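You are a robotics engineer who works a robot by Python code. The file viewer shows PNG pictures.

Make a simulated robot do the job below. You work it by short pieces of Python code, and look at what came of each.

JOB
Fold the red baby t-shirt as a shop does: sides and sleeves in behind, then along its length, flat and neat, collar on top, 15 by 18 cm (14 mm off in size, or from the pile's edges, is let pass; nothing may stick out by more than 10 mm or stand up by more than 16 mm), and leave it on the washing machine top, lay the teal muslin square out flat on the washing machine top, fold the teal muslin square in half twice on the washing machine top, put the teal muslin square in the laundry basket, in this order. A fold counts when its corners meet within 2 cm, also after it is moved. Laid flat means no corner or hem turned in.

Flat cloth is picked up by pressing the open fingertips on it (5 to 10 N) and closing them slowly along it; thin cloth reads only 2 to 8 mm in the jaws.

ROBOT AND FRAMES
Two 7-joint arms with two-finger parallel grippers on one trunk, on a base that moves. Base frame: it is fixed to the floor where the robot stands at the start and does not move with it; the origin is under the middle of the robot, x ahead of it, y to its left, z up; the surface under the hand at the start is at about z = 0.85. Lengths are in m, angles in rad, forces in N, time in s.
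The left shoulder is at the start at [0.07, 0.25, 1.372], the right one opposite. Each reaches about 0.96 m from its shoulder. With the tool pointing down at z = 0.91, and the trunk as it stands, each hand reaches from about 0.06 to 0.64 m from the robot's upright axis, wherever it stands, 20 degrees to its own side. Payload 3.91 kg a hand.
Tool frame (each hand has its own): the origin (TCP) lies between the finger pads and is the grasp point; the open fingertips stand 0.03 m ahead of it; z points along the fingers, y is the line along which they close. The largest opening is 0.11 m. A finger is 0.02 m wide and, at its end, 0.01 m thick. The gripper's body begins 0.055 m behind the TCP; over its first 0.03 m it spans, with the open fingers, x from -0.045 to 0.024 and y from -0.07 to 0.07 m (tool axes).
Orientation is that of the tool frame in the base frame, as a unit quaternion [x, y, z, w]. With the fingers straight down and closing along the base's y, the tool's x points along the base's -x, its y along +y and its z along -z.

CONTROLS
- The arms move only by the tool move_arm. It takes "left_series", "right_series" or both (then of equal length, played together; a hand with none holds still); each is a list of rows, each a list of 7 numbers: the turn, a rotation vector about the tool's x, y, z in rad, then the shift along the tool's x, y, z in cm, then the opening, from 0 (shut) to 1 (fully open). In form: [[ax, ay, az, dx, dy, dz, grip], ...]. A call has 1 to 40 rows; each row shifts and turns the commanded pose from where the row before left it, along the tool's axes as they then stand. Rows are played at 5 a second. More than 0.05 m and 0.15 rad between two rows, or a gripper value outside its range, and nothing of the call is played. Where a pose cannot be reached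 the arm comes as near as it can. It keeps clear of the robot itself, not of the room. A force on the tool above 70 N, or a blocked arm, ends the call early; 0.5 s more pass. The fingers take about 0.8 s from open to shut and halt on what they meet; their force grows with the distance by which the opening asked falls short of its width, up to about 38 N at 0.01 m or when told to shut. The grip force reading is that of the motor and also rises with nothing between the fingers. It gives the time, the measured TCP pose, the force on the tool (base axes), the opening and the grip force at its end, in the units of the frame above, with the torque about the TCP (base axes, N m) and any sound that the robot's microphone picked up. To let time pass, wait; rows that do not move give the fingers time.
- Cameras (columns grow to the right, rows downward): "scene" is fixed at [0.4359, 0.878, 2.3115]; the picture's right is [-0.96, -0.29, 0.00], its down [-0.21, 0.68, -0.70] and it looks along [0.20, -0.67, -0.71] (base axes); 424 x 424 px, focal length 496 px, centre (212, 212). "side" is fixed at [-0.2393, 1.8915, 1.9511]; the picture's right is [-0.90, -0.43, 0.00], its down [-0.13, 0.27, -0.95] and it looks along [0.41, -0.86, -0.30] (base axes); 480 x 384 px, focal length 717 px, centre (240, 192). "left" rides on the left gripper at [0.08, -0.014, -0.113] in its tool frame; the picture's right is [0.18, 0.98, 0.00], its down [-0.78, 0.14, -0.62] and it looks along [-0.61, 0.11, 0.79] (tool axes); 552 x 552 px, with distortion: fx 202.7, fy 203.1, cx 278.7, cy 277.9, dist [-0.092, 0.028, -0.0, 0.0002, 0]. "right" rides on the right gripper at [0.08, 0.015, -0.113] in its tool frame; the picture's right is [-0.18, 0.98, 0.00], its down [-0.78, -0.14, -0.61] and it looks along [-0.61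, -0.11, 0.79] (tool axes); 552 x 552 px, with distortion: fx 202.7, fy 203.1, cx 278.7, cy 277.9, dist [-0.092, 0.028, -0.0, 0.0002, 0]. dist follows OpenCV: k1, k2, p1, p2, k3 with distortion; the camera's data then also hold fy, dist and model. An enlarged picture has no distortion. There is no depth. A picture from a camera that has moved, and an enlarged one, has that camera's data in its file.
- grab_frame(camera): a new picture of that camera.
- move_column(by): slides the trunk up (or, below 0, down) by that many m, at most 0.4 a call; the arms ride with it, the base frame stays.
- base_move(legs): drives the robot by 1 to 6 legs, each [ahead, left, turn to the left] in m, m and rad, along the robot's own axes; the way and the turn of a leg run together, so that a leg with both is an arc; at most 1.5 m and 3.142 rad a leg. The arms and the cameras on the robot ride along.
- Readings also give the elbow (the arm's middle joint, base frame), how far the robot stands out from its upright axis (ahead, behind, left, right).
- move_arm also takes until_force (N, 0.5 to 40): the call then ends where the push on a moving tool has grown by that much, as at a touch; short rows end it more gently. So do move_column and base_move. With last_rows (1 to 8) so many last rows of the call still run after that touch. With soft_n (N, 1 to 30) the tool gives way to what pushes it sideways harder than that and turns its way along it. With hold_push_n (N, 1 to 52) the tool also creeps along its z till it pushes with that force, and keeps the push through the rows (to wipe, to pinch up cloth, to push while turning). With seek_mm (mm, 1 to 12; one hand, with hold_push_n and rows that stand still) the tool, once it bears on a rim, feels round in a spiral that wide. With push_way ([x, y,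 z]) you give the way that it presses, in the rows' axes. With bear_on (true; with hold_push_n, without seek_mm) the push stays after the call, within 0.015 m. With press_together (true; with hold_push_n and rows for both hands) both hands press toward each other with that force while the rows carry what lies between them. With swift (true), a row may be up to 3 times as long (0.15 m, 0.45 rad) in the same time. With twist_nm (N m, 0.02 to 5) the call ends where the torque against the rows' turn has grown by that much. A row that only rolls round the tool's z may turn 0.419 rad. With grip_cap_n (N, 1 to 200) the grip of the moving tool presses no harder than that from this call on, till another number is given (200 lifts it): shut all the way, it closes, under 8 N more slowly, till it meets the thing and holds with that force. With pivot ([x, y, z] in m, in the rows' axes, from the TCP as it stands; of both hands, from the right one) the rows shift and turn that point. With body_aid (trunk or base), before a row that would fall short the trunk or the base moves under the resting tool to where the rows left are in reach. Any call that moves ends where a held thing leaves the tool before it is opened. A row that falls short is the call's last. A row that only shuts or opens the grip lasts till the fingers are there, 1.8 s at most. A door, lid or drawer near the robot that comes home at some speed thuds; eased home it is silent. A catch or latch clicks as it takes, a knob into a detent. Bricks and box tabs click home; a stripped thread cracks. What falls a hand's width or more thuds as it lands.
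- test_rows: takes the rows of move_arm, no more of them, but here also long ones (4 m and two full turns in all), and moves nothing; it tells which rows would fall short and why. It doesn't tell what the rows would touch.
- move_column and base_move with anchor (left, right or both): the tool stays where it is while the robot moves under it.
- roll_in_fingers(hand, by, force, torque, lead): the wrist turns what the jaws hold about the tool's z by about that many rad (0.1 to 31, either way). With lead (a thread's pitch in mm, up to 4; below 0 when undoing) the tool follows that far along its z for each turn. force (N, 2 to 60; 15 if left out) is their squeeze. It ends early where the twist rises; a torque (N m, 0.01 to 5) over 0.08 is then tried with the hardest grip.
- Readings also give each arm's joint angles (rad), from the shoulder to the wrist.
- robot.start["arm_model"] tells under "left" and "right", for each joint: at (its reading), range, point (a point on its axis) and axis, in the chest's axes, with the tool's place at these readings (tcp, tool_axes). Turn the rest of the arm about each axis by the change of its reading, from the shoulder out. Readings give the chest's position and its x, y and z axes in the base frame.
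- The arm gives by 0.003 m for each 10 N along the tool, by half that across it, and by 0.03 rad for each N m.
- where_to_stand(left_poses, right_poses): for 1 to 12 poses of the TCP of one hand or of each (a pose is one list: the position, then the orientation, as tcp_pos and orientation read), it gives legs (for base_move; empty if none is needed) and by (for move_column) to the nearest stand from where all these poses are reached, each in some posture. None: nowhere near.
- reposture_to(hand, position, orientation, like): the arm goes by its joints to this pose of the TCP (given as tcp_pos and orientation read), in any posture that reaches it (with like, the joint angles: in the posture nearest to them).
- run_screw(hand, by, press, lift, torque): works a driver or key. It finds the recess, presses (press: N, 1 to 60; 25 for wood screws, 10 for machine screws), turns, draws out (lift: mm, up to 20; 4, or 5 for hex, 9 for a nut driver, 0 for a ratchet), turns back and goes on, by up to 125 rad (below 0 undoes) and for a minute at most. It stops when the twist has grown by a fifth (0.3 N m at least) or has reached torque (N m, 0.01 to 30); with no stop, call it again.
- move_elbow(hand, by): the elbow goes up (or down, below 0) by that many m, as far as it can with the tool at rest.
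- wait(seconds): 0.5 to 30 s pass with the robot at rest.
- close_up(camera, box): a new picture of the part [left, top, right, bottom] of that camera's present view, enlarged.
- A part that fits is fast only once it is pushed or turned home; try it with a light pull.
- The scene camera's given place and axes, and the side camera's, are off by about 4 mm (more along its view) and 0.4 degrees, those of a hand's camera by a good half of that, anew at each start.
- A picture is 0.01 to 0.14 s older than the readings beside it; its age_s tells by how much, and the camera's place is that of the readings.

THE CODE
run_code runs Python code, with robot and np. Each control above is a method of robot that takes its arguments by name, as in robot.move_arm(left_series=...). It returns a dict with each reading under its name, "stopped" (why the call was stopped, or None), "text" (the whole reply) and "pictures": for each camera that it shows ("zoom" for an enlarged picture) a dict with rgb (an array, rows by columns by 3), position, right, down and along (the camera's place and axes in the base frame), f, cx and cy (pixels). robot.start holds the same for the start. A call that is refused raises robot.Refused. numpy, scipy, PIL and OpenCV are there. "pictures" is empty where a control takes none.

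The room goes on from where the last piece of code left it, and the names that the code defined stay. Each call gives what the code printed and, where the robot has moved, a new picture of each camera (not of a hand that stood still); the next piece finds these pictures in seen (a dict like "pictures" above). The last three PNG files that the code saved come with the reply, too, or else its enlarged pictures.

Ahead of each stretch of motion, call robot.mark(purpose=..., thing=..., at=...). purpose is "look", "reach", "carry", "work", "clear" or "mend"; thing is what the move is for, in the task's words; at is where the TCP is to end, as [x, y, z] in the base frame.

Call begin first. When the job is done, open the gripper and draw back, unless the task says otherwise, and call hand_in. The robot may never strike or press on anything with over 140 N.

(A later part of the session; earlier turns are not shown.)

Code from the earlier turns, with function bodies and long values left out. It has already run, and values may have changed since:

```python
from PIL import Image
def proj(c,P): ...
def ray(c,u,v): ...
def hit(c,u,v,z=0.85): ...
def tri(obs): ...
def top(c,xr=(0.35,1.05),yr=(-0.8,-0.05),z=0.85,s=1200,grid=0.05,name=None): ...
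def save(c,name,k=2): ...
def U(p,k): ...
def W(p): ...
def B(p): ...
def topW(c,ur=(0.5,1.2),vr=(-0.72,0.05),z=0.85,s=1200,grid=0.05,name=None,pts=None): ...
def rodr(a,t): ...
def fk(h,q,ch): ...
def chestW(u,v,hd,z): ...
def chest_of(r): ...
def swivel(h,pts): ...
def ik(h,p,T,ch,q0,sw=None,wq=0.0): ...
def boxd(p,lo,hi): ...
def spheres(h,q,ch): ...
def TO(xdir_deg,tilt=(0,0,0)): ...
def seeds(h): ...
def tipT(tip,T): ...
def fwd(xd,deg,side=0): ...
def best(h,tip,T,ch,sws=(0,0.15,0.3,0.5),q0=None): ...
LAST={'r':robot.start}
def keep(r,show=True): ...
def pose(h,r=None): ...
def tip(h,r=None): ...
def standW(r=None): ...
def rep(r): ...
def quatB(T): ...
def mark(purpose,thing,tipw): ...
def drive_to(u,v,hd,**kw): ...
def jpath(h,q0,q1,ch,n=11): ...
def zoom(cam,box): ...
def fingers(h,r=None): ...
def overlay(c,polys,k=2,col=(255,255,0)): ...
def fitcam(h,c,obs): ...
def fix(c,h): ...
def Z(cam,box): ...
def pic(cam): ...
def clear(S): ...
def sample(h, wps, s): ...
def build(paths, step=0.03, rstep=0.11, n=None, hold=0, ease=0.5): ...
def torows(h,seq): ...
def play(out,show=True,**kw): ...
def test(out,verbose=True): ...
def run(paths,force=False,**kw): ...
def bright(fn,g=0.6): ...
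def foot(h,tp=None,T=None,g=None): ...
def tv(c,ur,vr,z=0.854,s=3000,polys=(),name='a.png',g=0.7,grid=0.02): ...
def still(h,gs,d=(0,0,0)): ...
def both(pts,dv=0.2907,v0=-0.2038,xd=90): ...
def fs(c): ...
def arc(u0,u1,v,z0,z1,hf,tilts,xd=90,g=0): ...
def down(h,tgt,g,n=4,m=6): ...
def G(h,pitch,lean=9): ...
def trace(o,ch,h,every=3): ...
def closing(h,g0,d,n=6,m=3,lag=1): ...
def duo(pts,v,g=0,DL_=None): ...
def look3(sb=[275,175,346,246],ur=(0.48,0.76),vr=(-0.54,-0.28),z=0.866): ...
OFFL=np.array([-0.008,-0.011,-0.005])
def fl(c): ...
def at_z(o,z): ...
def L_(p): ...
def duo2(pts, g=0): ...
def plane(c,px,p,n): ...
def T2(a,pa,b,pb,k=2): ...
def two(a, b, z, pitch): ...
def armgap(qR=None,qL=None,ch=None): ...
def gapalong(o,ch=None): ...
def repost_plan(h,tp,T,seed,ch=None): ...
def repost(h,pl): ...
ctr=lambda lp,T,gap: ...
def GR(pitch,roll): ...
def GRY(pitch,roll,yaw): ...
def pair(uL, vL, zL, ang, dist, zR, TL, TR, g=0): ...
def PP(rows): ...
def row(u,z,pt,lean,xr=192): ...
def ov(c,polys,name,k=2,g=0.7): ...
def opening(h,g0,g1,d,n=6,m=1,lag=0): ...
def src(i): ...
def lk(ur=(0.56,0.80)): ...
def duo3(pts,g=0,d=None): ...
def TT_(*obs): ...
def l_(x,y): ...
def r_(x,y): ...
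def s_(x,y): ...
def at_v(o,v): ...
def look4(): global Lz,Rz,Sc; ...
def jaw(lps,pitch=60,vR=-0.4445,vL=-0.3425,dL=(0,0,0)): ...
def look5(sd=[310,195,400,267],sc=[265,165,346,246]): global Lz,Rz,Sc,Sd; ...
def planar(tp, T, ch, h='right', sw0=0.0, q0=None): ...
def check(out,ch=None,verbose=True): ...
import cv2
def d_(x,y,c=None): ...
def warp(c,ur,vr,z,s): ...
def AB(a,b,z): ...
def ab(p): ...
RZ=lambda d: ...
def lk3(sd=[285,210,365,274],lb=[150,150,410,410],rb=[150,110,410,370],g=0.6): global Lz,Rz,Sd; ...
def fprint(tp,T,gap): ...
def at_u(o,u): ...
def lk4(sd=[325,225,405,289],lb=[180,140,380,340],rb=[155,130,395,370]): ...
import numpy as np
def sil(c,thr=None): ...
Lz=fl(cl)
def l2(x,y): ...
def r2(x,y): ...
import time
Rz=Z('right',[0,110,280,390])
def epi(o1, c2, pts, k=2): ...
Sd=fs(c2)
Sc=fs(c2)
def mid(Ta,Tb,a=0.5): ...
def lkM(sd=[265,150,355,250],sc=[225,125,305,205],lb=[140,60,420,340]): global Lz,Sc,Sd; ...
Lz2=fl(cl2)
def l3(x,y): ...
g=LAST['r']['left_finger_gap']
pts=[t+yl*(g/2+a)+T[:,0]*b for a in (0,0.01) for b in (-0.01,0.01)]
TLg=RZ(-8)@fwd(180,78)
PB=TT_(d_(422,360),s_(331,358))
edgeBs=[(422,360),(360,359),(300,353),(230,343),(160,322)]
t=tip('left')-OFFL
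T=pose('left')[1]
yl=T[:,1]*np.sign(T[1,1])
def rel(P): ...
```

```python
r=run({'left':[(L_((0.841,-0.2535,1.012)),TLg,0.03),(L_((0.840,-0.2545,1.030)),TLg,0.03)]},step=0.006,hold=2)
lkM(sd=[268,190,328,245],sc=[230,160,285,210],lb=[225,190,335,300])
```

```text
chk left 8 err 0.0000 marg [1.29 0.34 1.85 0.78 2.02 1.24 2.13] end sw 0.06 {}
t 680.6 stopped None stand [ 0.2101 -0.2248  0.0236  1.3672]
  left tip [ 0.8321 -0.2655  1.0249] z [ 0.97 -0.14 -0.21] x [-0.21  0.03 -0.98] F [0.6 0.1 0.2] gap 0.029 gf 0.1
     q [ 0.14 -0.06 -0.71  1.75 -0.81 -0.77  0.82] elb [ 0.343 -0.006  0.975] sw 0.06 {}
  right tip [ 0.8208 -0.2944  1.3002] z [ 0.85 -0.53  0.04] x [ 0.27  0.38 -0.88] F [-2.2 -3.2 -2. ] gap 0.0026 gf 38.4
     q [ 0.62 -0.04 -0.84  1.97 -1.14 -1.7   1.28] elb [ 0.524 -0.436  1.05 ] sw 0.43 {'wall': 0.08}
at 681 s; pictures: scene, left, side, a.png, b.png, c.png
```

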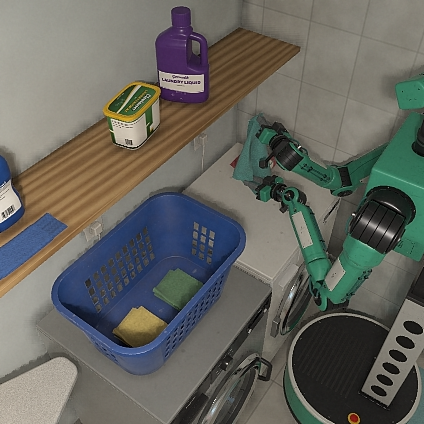

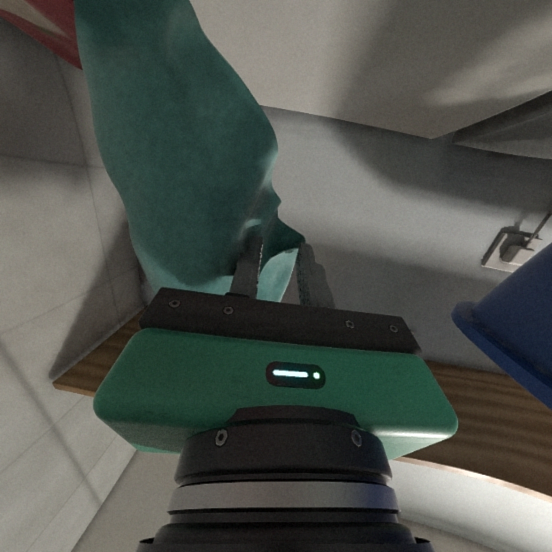

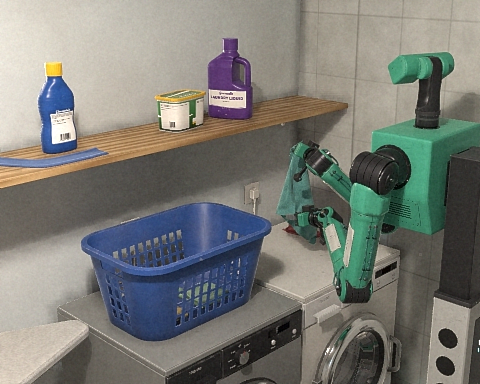

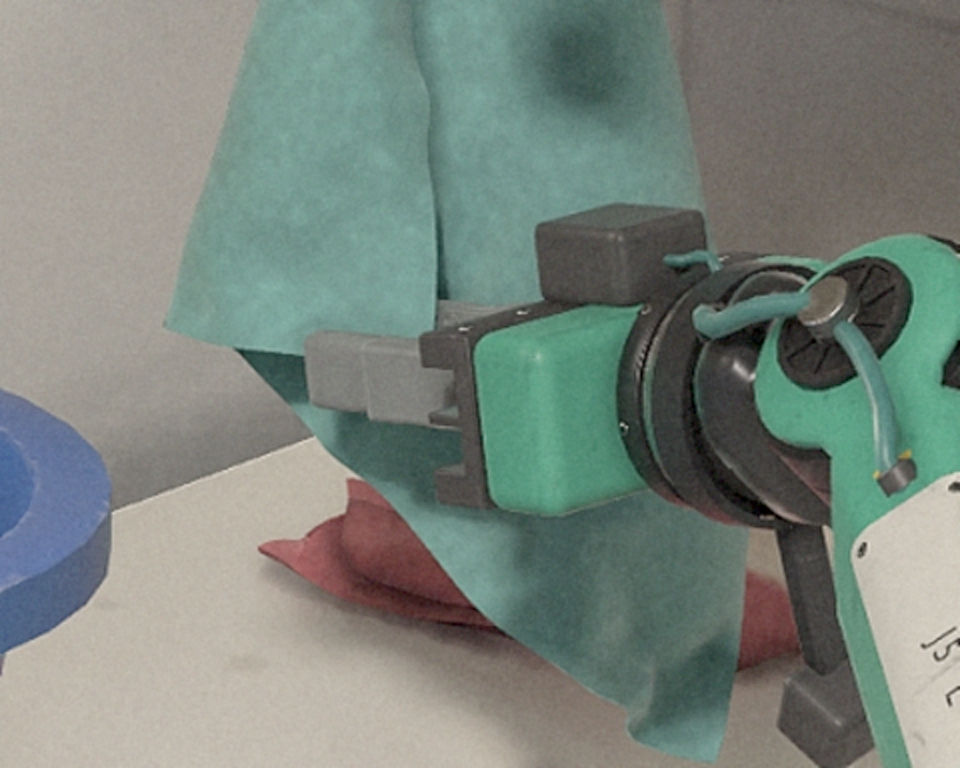

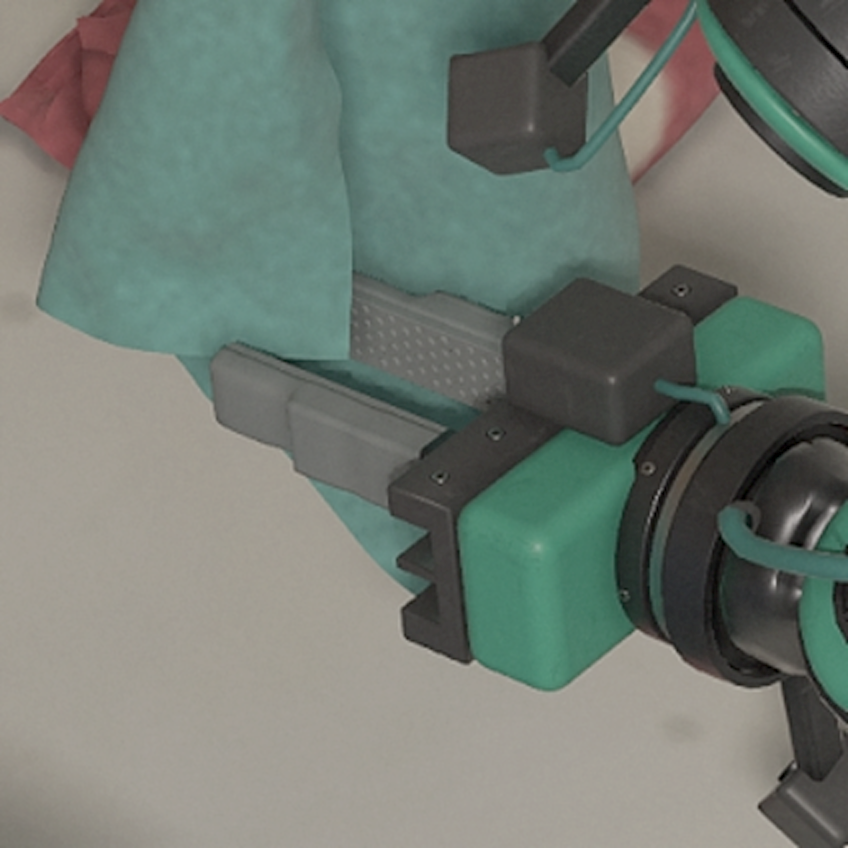

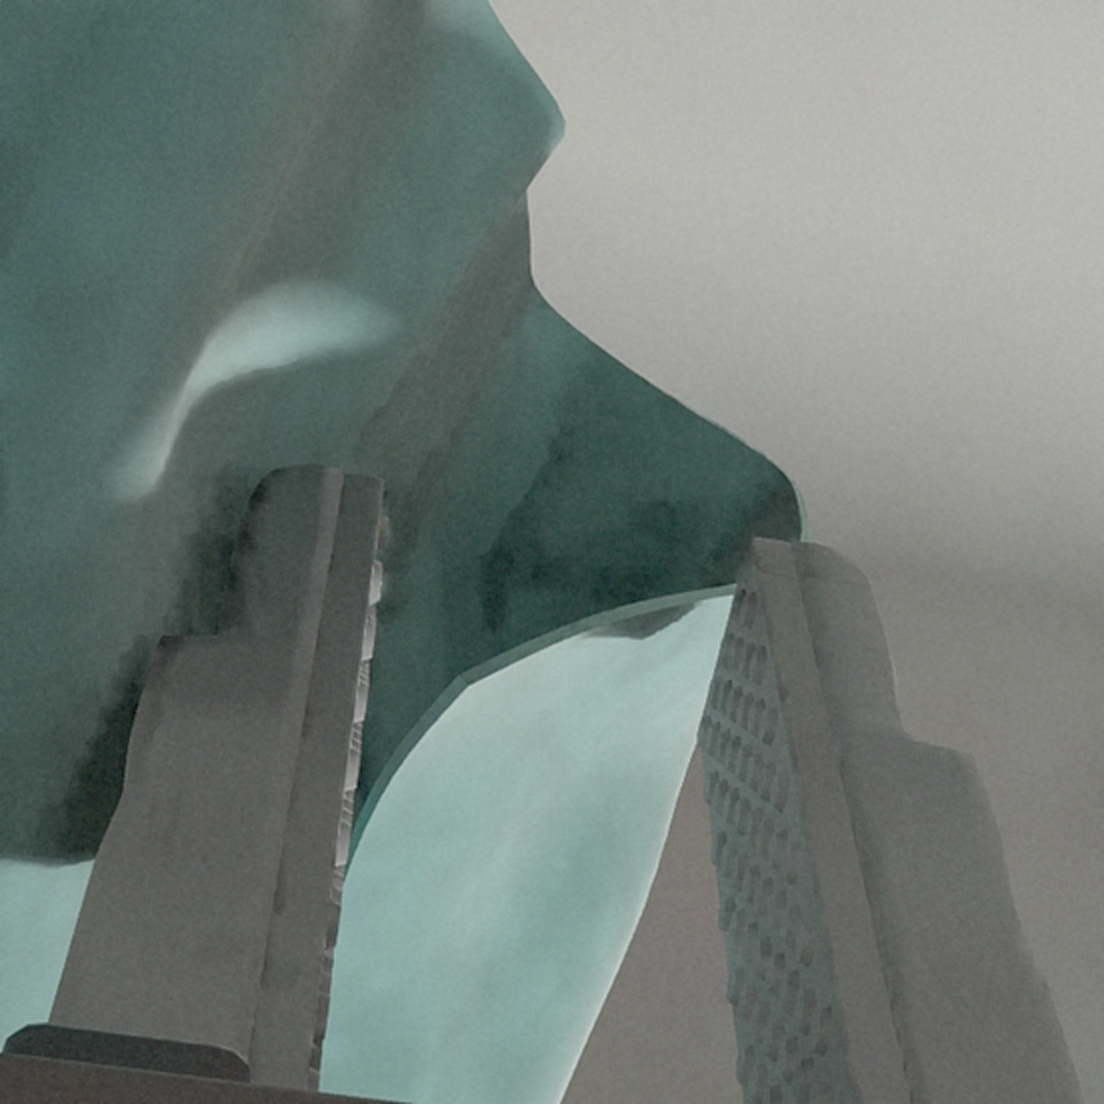

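```python
r=run({'left':[(L_((0.841,-0.2535,1.037)),TLg,0.024),(L_((0.841,-0.252,1.038)),TLg,0.0)]},step=0.006,hold=4)
lkM(sd=[268,190,328,245],sc=[230,160,285,210],lb=[225,190,335,300])
```

```text
chk left 7 err 0.0000 marg [1.3  0.34 1.86 0.76 2.07 1.23 2.19] end sw 0.07 {}
t 682.6 stopped None stand [ 0.2101 -0.2248  0.0236  1.3672]
  left tip [ 0.8325 -0.2631  1.0329] z [ 0.97 -0.13 -0.21] x [-0.21  0.02 -0.98] F [0.1 0.  0.1] gap 0.0017 gf 37.9
     q [ 0.14 -0.06 -0.71  1.77 -0.79 -0.78  0.8 ] elb [ 0.344 -0.004  0.975] sw 0.06 {}
  right tip [ 0.8208 -0.2944  1.3002] z [ 0.85 -0.53  0.04] x [ 0.27  0.38 -0.88] F [-2.2 -3.2 -1.9] gap 0.0026 gf 37.9
     q [ 0.62 -0.04 -0.84  1.97 -1.14 -1.7   1.28] elb [ 0.524 -0.436  1.05 ] sw 0.43 {'wall': 0.08}
at 684 s; pictures: scene, left, side, a.png, b.png, c.png
```

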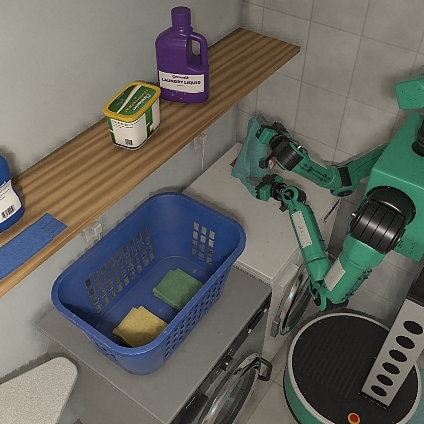

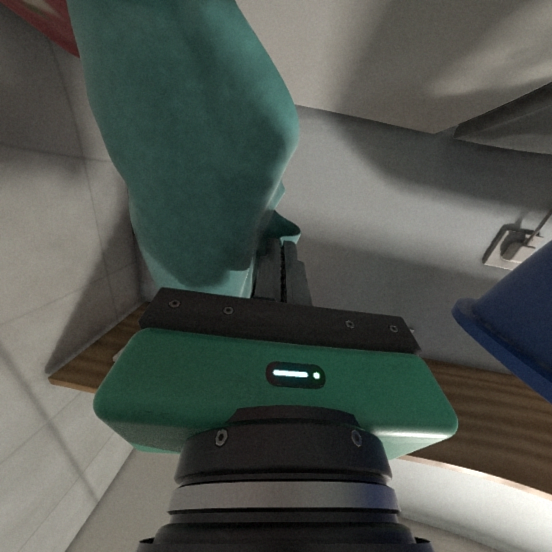

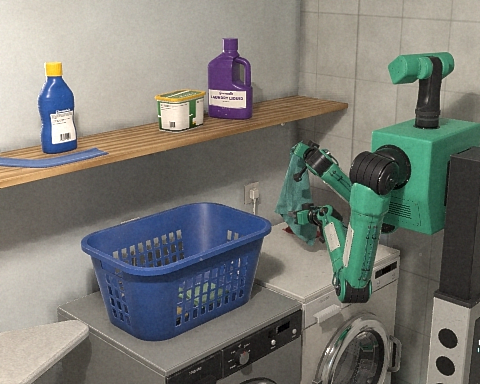

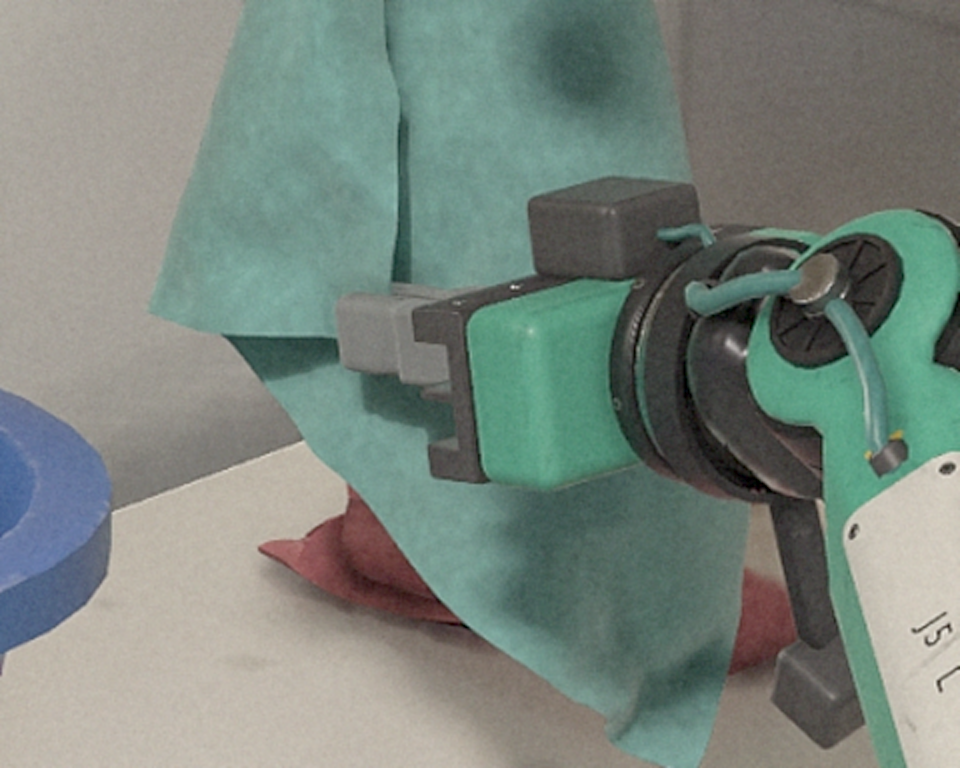

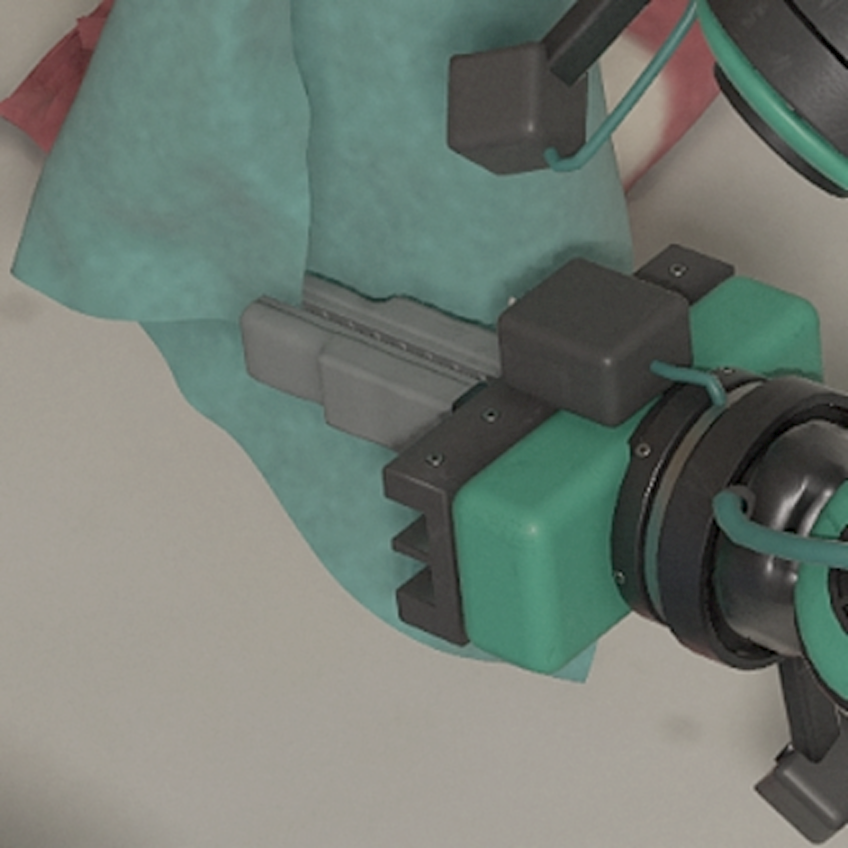

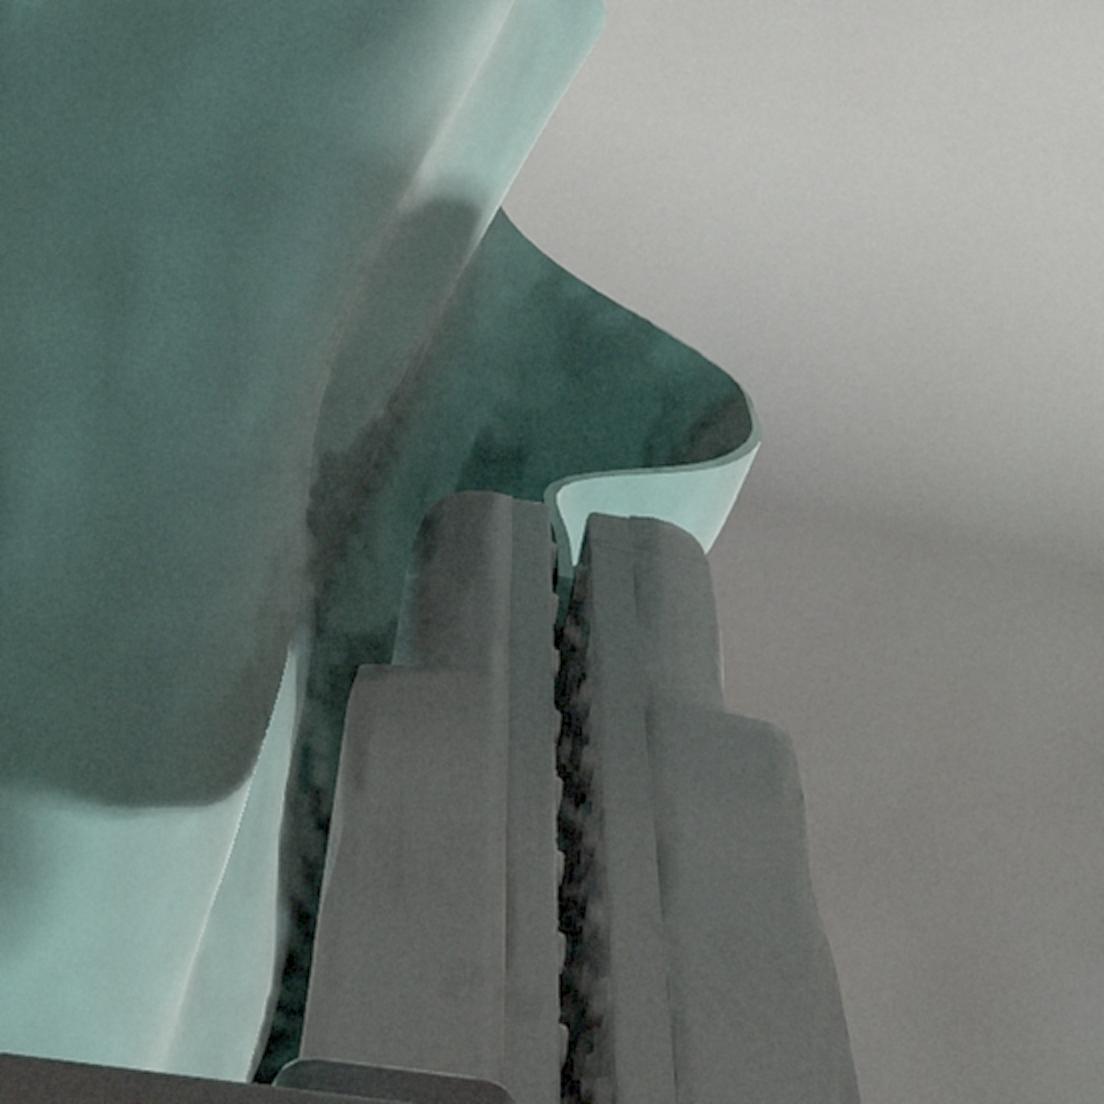

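```python
Tr=pose('right')[1];Tl=pose('left')[1];TRh=fwd(90,58);TLh=G('left',58,-4)
def spread(TRh,TLh,u1=0.86,z1=1.21,vc=-0.261,d=0.262):
    pl={'left':[],'right':[]}
    for a,ph,zc,dd in ((0.25,30,1.20,0.255),(0.5,50,1.225,0.25),(0.75,71,1.225,0.255),(1.0,90,z1,d)):
        c=np.array([0.83+(u1-0.83)*a*a,-0.273+(vc+0.273)*a,zc]);h=dd/2*np.array([0,np.sin(np.radians(ph)),-np.cos(np.radians(ph))])
        pl['left'].append((L_(c+h),mid(Tl,TLh,a),0));pl['right'].append((c-h,mid(Tr,TRh,a),0))
    return pl
pl=spread(TRh,TLh);o=build(pl,step=0.02,rstep=0.09);print(check(o),test(o));trace(o,chest_of(LAST['r']),'left',4);trace(o,chest_of(LAST['r']),'right',4)
print([round(np.linalg.norm((a[0]+0.03*a[1][:,2]-OFFL)-(b[0]+0.03*b[1][:,2])),3) for a,b in zip(o['left'],o['right'])])
```

```text
chk left 22 err 0.0000 marg [1.31 0.36 1.64 0.42 2.12 0.27 2.25] end sw 0.82 {'basket': -0.03}
 chk right 22 err 0.0000 marg [1.58 0.18 1.75 0.33 1.75 0.29 1.49] end sw -0.17 {'shelf': 0.05}
  test: every row is in reach
False True
left [ 0.831 -0.258  1.038] [ 0.16 -0.04 -0.72  1.78 -0.75 -0.81  0.75] e0.000 elb [0.35 0.   0.98]
left [ 0.825 -0.229  1.07 ] [ 0.25  0.08 -0.76  1.92 -0.55 -1.    0.47] e0.000 elb [0.38 0.05 0.98]
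left [ 0.826 -0.197  1.116] [ 0.4   0.18 -0.79  2.04 -0.33 -1.26  0.14] e0.000 elb [0.44 0.09 1.01]
left [ 0.833 -0.168  1.159] [ 0.59  0.25 -0.82  2.09 -0.15 -1.49 -0.17] e0.000 elb [0.5  0.12 1.05]
left [ 0.842 -0.15   1.187] [ 0.74  0.29 -0.86  2.08 -0.03 -1.64 -0.42] e0.000 elb [0.54 0.14 1.09]
left [ 0.85  -0.142  1.203] [ 0.85  0.31 -0.91  2.05  0.03 -1.73 -0.59] e0.000 elb [0.57 0.14 1.12]
right [ 0.822 -0.299  1.302] [ 0.62 -0.04 -0.82  1.98 -1.11 -1.69  1.29] e0.000 elb [ 0.53 -0.44  1.05]
right [ 0.829 -0.324  1.309] [ 0.61 -0.06 -0.7   2.04 -0.98 -1.7   1.31] e0.000 elb [ 0.53 -0.43  1.05]
right [ 0.835 -0.351  1.309] [ 0.6  -0.1  -0.54  2.11 -0.81 -1.71  1.35] e0.000 elb [ 0.52 -0.41  1.05]
right [ 0.841 -0.374  1.293] [ 0.57 -0.15 -0.36  2.17 -0.62 -1.71  1.39] e0.000 elb [ 0.51 -0.4   1.05]
right [ 0.85  -0.388  1.253] [ 0.5  -0.19 -0.2   2.18 -0.42 -1.65  1.46] e0.000 elb [ 0.49 -0.39  1.03]
right [ 0.858 -0.392  1.217] [ 0.44 -0.22 -0.08  2.17 -0.27 -1.59  1.51] e0.000 elb [ 0.47 -0.38  1.02]
[np.float64(0.265), np.float64(0.263), np.float64(0.261), np.float64(0.259), np.float64(0.258), np.float64(0.256), np.float64(0.254), np.float64(0.252), np.float64(0.25), np.float64(0.249), np.float64(0.25), np.float64(0.251), np.float64(0.252), np.float64(0.253), np.float64(0.255), np.float64(0.255), np.float64(0.256), np.float64(0.258), np.float64(0.259), np.float64(0.26), np.float64(0.261), np.float64(0.262)]
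at 684 s; pictures: scene, side
```

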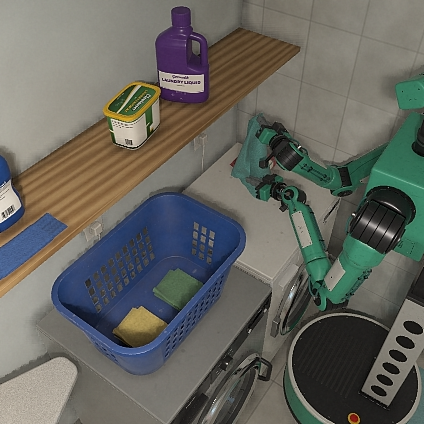

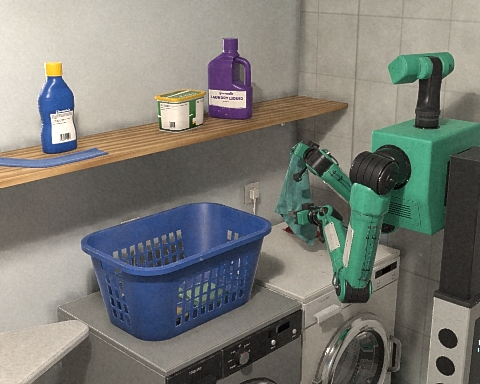

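```python
mark('work','teal muslin square',(0.86,-0.392,1.21))
p1={h:pl[h][:2] for h in pl};p2={h:pl[h][2:] for h in pl}
r=run(p1,step=0.02,rstep=0.09)
if r is not None and r['stopped'] is None:
    r=keep(robot.move_elbow(hand='left',by=-0.06))
    o=build(p2,step=0.02,rstep=0.09);print(check(o),test(o));trace(o,chest_of(LAST['r']),'left',4)
c2=zoom('side',[250,135,370,265]);save(c2,'a.png',2);bright('a.png',0.7);Sd=fs(c2)
```

```text
chk left 11 err 0.0000 marg [1.31 0.37 1.76 0.44 2.12 0.63 2.26] end sw 0.52 {'basket': 0.069}
 chk right 11 err 0.0000 marg [1.74 0.27 1.75 0.37 1.75 0.29 1.64] end sw 0.15 {'shelf': 0.058}
t 686.6 stopped None stand [ 0.2101 -0.2248  0.0236  1.3679]
  left tip [ 0.8302 -0.1822  1.1398] z [ 0.91 -0.11 -0.41] x [-0.21  0.72 -0.66] F [0.3 0.2 0.2] gap 0.0017 gf 37.8
     q [ 0.5   0.22 -0.81  2.08 -0.23 -1.38 -0.02] elb [0.469 0.108 1.029] sw 0.53 {'basket': 0.068}
  right tip [ 0.8378 -0.363   1.3053] z [ 0.88 -0.35 -0.32] x [ 0.13  0.83 -0.54] F [-0.7 -2.5 -1.5] gap 0.0026 gf 38.4
     q [ 0.59 -0.13 -0.46  2.15 -0.73 -1.71  1.36] elb [ 0.516 -0.405  1.049] sw 0.15 {'shelf': 0.061}
t 687.7 stopped None stand [ 0.2101 -0.2248  0.0236  1.3671]
  left tip [ 0.8306 -0.182   1.1394] z [ 0.9  -0.11 -0.41] x [-0.21  0.72 -0.66] F [0.2 0.3 0.1] gap 0.0017 gf 37.9
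     q [ 0.33  0.03 -0.61  2.08 -0.31 -1.31 -0.3 ] elb [0.415 0.031 0.994] sw 0.22 {}
  right tip [ 0.8383 -0.363   1.3052] z [ 0.88 -0.35 -0.32] x [ 0.13  0.83 -0.54] F [-1.1 -2.2 -1.8] gap 0.0026 gf 37.5
     q [ 0.59 -0.13 -0.46  2.15 -0.73 -1.71  1.36] elb [ 0.517 -0.405  1.049] sw 0.15 {'shelf': 0.061}
 chk left 11 err 0.0000 marg [1.51 0.44 1.84 0.42 2.57 0.27 2.14] end sw 0.55 {'basket': 0.014}
 chk right 11 err 0.0000 marg [1.58 0.18 2.14 0.33 2.17 0.3  1.49] end sw -0.18 {'shelf': 0.05}
  test: every row is in reach
True True
left [ 0.831 -0.178  1.145] [ 0.35  0.03 -0.61  2.08 -0.29 -1.34 -0.33] e0.000 elb [0.43 0.04 1.  ]
left [ 0.838 -0.157  1.175] [ 0.5   0.1  -0.64  2.09 -0.21 -1.54 -0.56] e0.000 elb [0.48 0.06 1.02]
left [ 0.848 -0.143  1.199] [ 0.65  0.15 -0.7   2.06 -0.15 -1.69 -0.8 ] e0.000 elb [0.52 0.08 1.06]
at 689 s; pictures: scene, right, left, side, a.png
```

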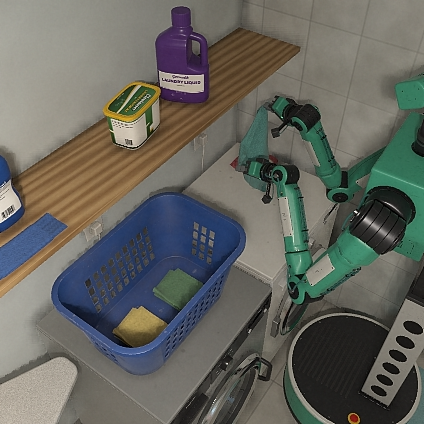

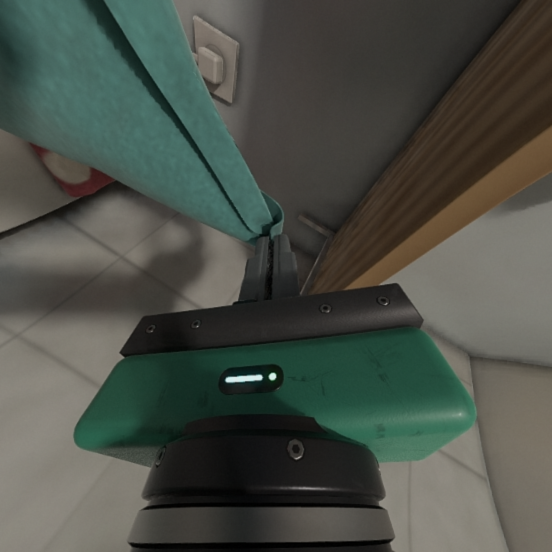

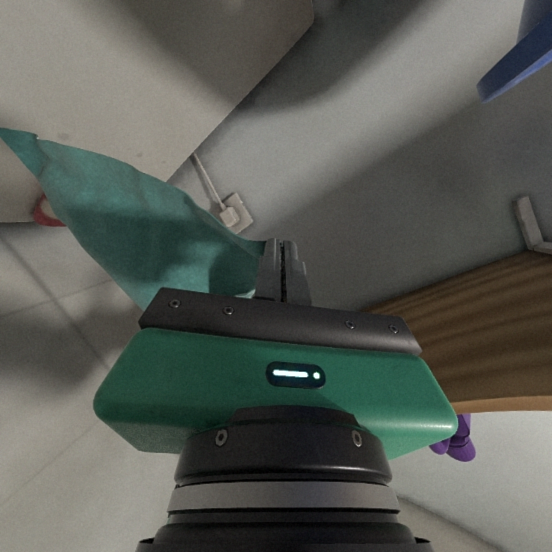

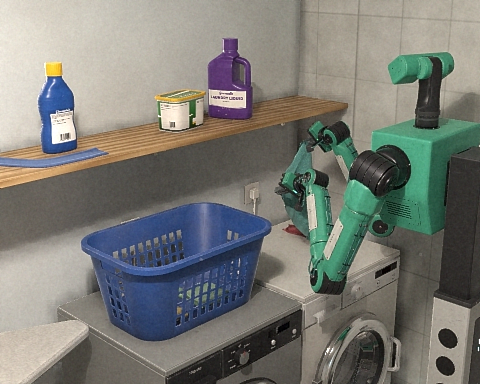

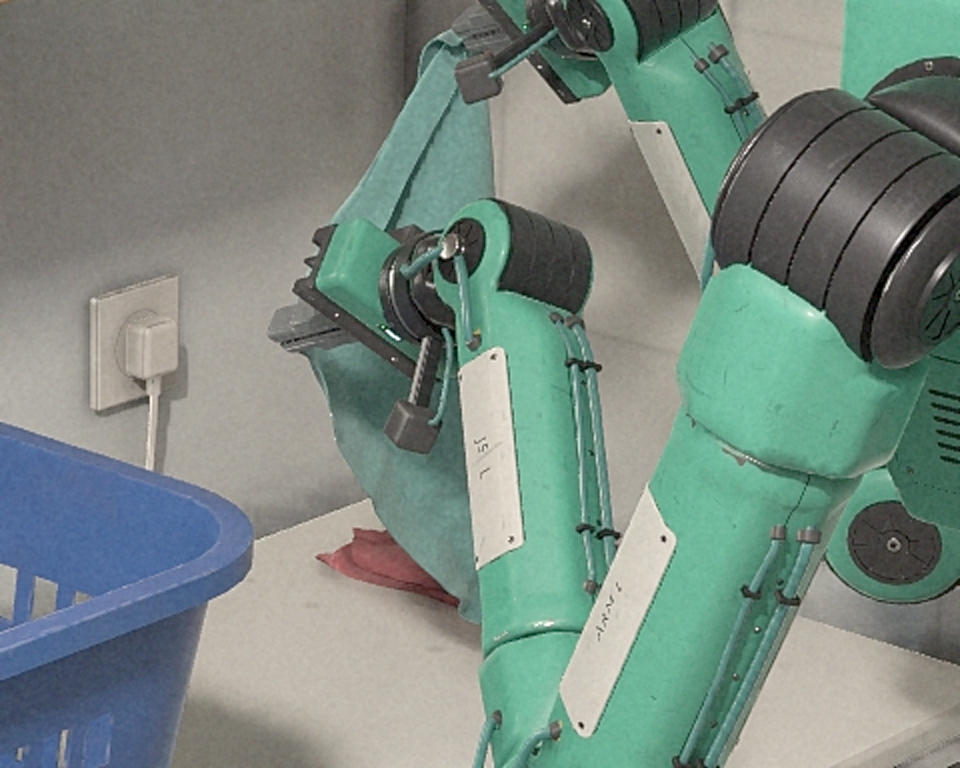

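```python
pl=spread(TRh,TLh,u1=0.83,z1=1.205,vc=-0.268);p2={h:pl[h][2:] for h in pl}
r=run(p2,step=0.02,rstep=0.09)
time.sleep(2)
def lkH(sd=[245,150,365,260],sc=[205,115,325,235]):
    global Sd,Sc,Lz,Rz
    c2=zoom('side',sd);save(c2,'a.png',2);bright('a.png',0.7);Sd=fs(c2)
    c2=zoom('scene',sc);save(c2,'b.png',2);bright('b.png',0.7);Sc=fs(c2)
    cl=Z('left',[0,30,380,410]);Lz=fl(cl);Rz=Z('right',[0,0,380,380])
    Image.fromarray(cv2.resize(np.hstack([cl['rgb'],Rz['rgb']]),None,fx=1.4,fy=1.4)).save('c.png');bright('c.png',0.6)
lkH()
```

```text
chk left 11 err 0.0000 marg [1.5  0.43 1.81 0.39 2.57 0.22 2.14] end sw 0.53 {'basket': 0.029}
 chk right 11 err 0.0000 marg [1.52 0.18 2.14 0.26 2.16 0.3  1.51] end sw -0.18 {'shelf': 0.058}
t 691.5 stopped None stand [ 0.2101 -0.2248  0.0236  1.3675]
  left tip [ 0.8216 -0.1478  1.2003] z [ 0.85  0.07 -0.53] x [-0.06  1.    0.04] F [ 0.  -0.3  0.3] gap 0.0017 gf 38.1
     q [ 0.66  0.15 -0.76  2.12 -0.18 -1.79 -0.86] elb [0.525 0.081 1.062] sw 0.54 {'basket': 0.029}
  right tip [ 0.8298 -0.399   1.2046] z [ 0.85  0.   -0.53] x [-0.  1. -0.] F [ 0.1 -1.8 -0.8] gap 0.0026 gf 37.6
     q [ 0.37 -0.16 -0.11  2.26 -0.21 -1.62  1.57] elb [ 0.444 -0.402  1.007] sw -0.11 {}
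at 693 s; pictures: scene, right, left, side, a.png, b.png, c.png
```

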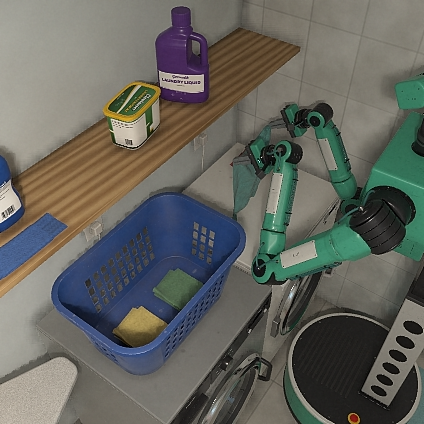

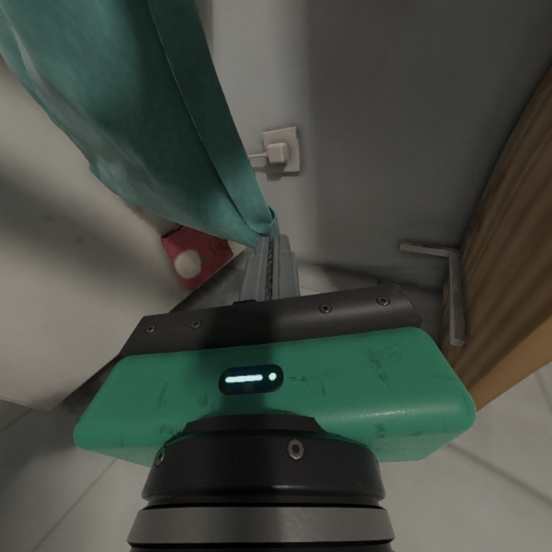

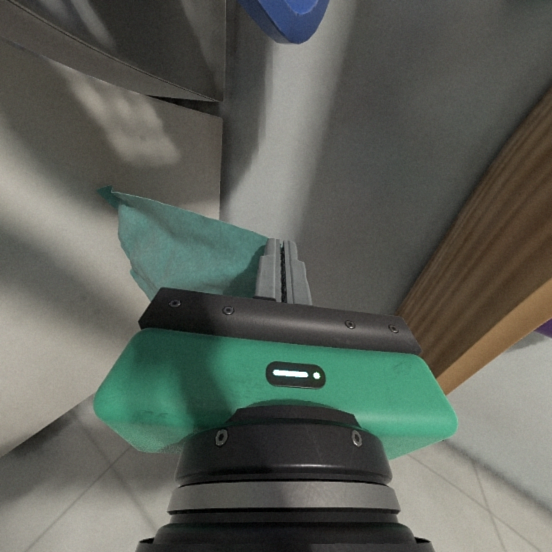

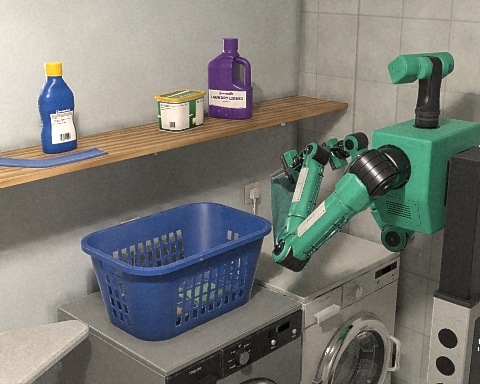

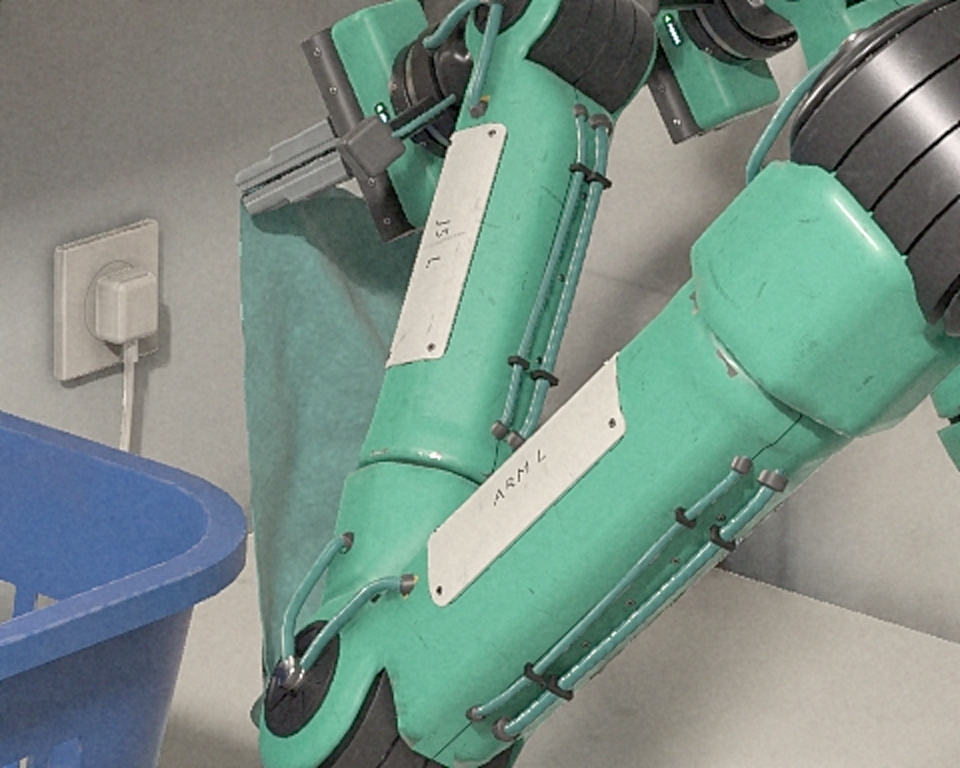

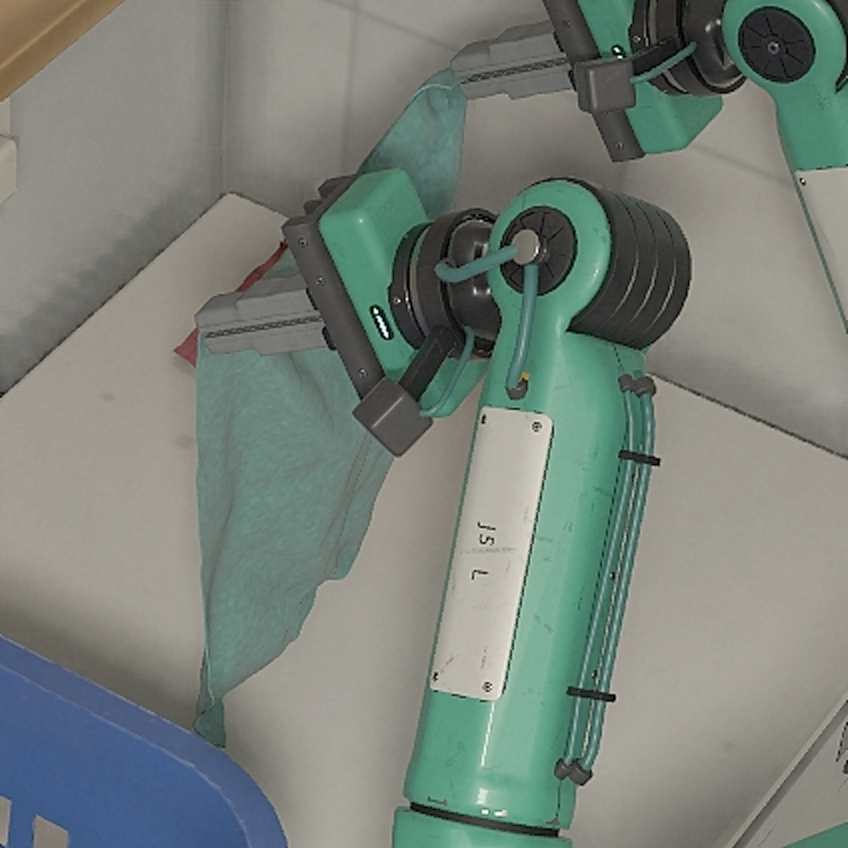

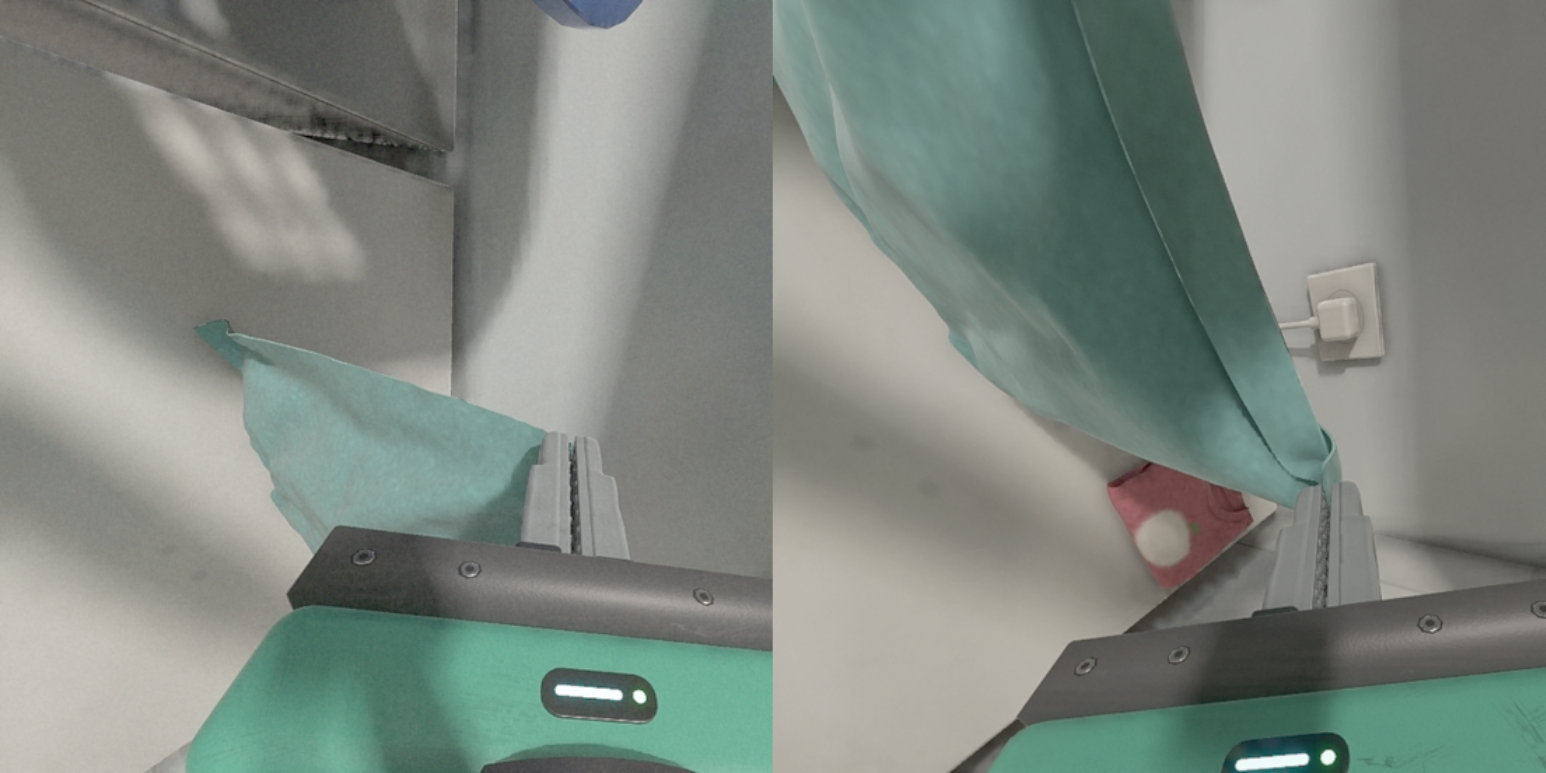

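```python
ch=chest_of(LAST['r'])
for pf in (50,62,75):
  for sw in (0.4,0.2,0.05):
    q=np.array(LAST['r']['left_joint angles']);T=G('left',pf,-4);p=tipT(L_((0.915,-0.137,1.18)),T)
    for _ in range(4): q,e=ik('left',p,T,ch,q,sw=sw)
    print(pf,sw,q.round(2),round(e,4),fk('left',q,ch)[2][3].round(3),{k:round(v,3) for k,v in clear(spheres('left',q,ch)).items() if v<0.1})
cl=Z('left',[85,165,165,245]);save(cl,'a.png',1.6);bright('a.png',0.6)
c2=zoom('scene',[225,195,255,225]);save(c2,'b.png',2);bright('b.png',0.7)
cr=Z('right',[225,180,305,260]);save(cr,'c.png',1.6);bright('c.png',0.6)
```

```text
50 0.4 [ 0.71  0.04 -0.6   1.81 -0.11 -1.68 -1.  ] 0.0 [0.545 0.039 1.074] {'shelf': 0.062, 'basket': 0.024}
50 0.2 [ 0.63 -0.1  -0.47  1.81 -0.24 -1.65 -1.16] 0.0 [ 0.522 -0.011  1.057] {'shelf': 0.062, 'basket': 0.07}
50 0.05 [ 0.58 -0.2  -0.38  1.81 -0.33 -1.62 -1.28] 0.0 [ 0.505 -0.051  1.052] {'shelf': 0.062, 'basket': 0.1}
62 0.4 [ 0.61  0.07 -0.63  1.87 -0.26 -1.48 -0.95] 0.0 [0.514 0.05  1.049] {'shelf': 0.08, 'basket': 0.046}
62 0.2 [ 0.53 -0.06 -0.51  1.87 -0.36 -1.43 -1.11] 0.0 [ 0.489 -0.001  1.032] {'shelf': 0.08, 'basket': 0.083}
62 0.05 [ 0.48 -0.17 -0.42  1.87 -0.42 -1.38 -1.23] 0.0 [ 0.47  -0.041  1.027] {'shelf': 0.08}
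75 0.4 [ 0.52  0.1  -0.67  1.89 -0.46 -1.24 -0.84] 0.0 [0.483 0.062 1.028] {'basket': 0.061}
75 0.2 [ 0.43 -0.03 -0.54  1.89 -0.52 -1.16 -1.  ] 0.0 [0.454 0.012 1.011] {'basket': 0.093}
75 0.05 [ 0.37 -0.13 -0.45  1.89 -0.55 -1.1  -1.12] 0.0 [ 0.434 -0.028  1.006] {}
at 693 s; pictures: a.png, b.png, c.png
```

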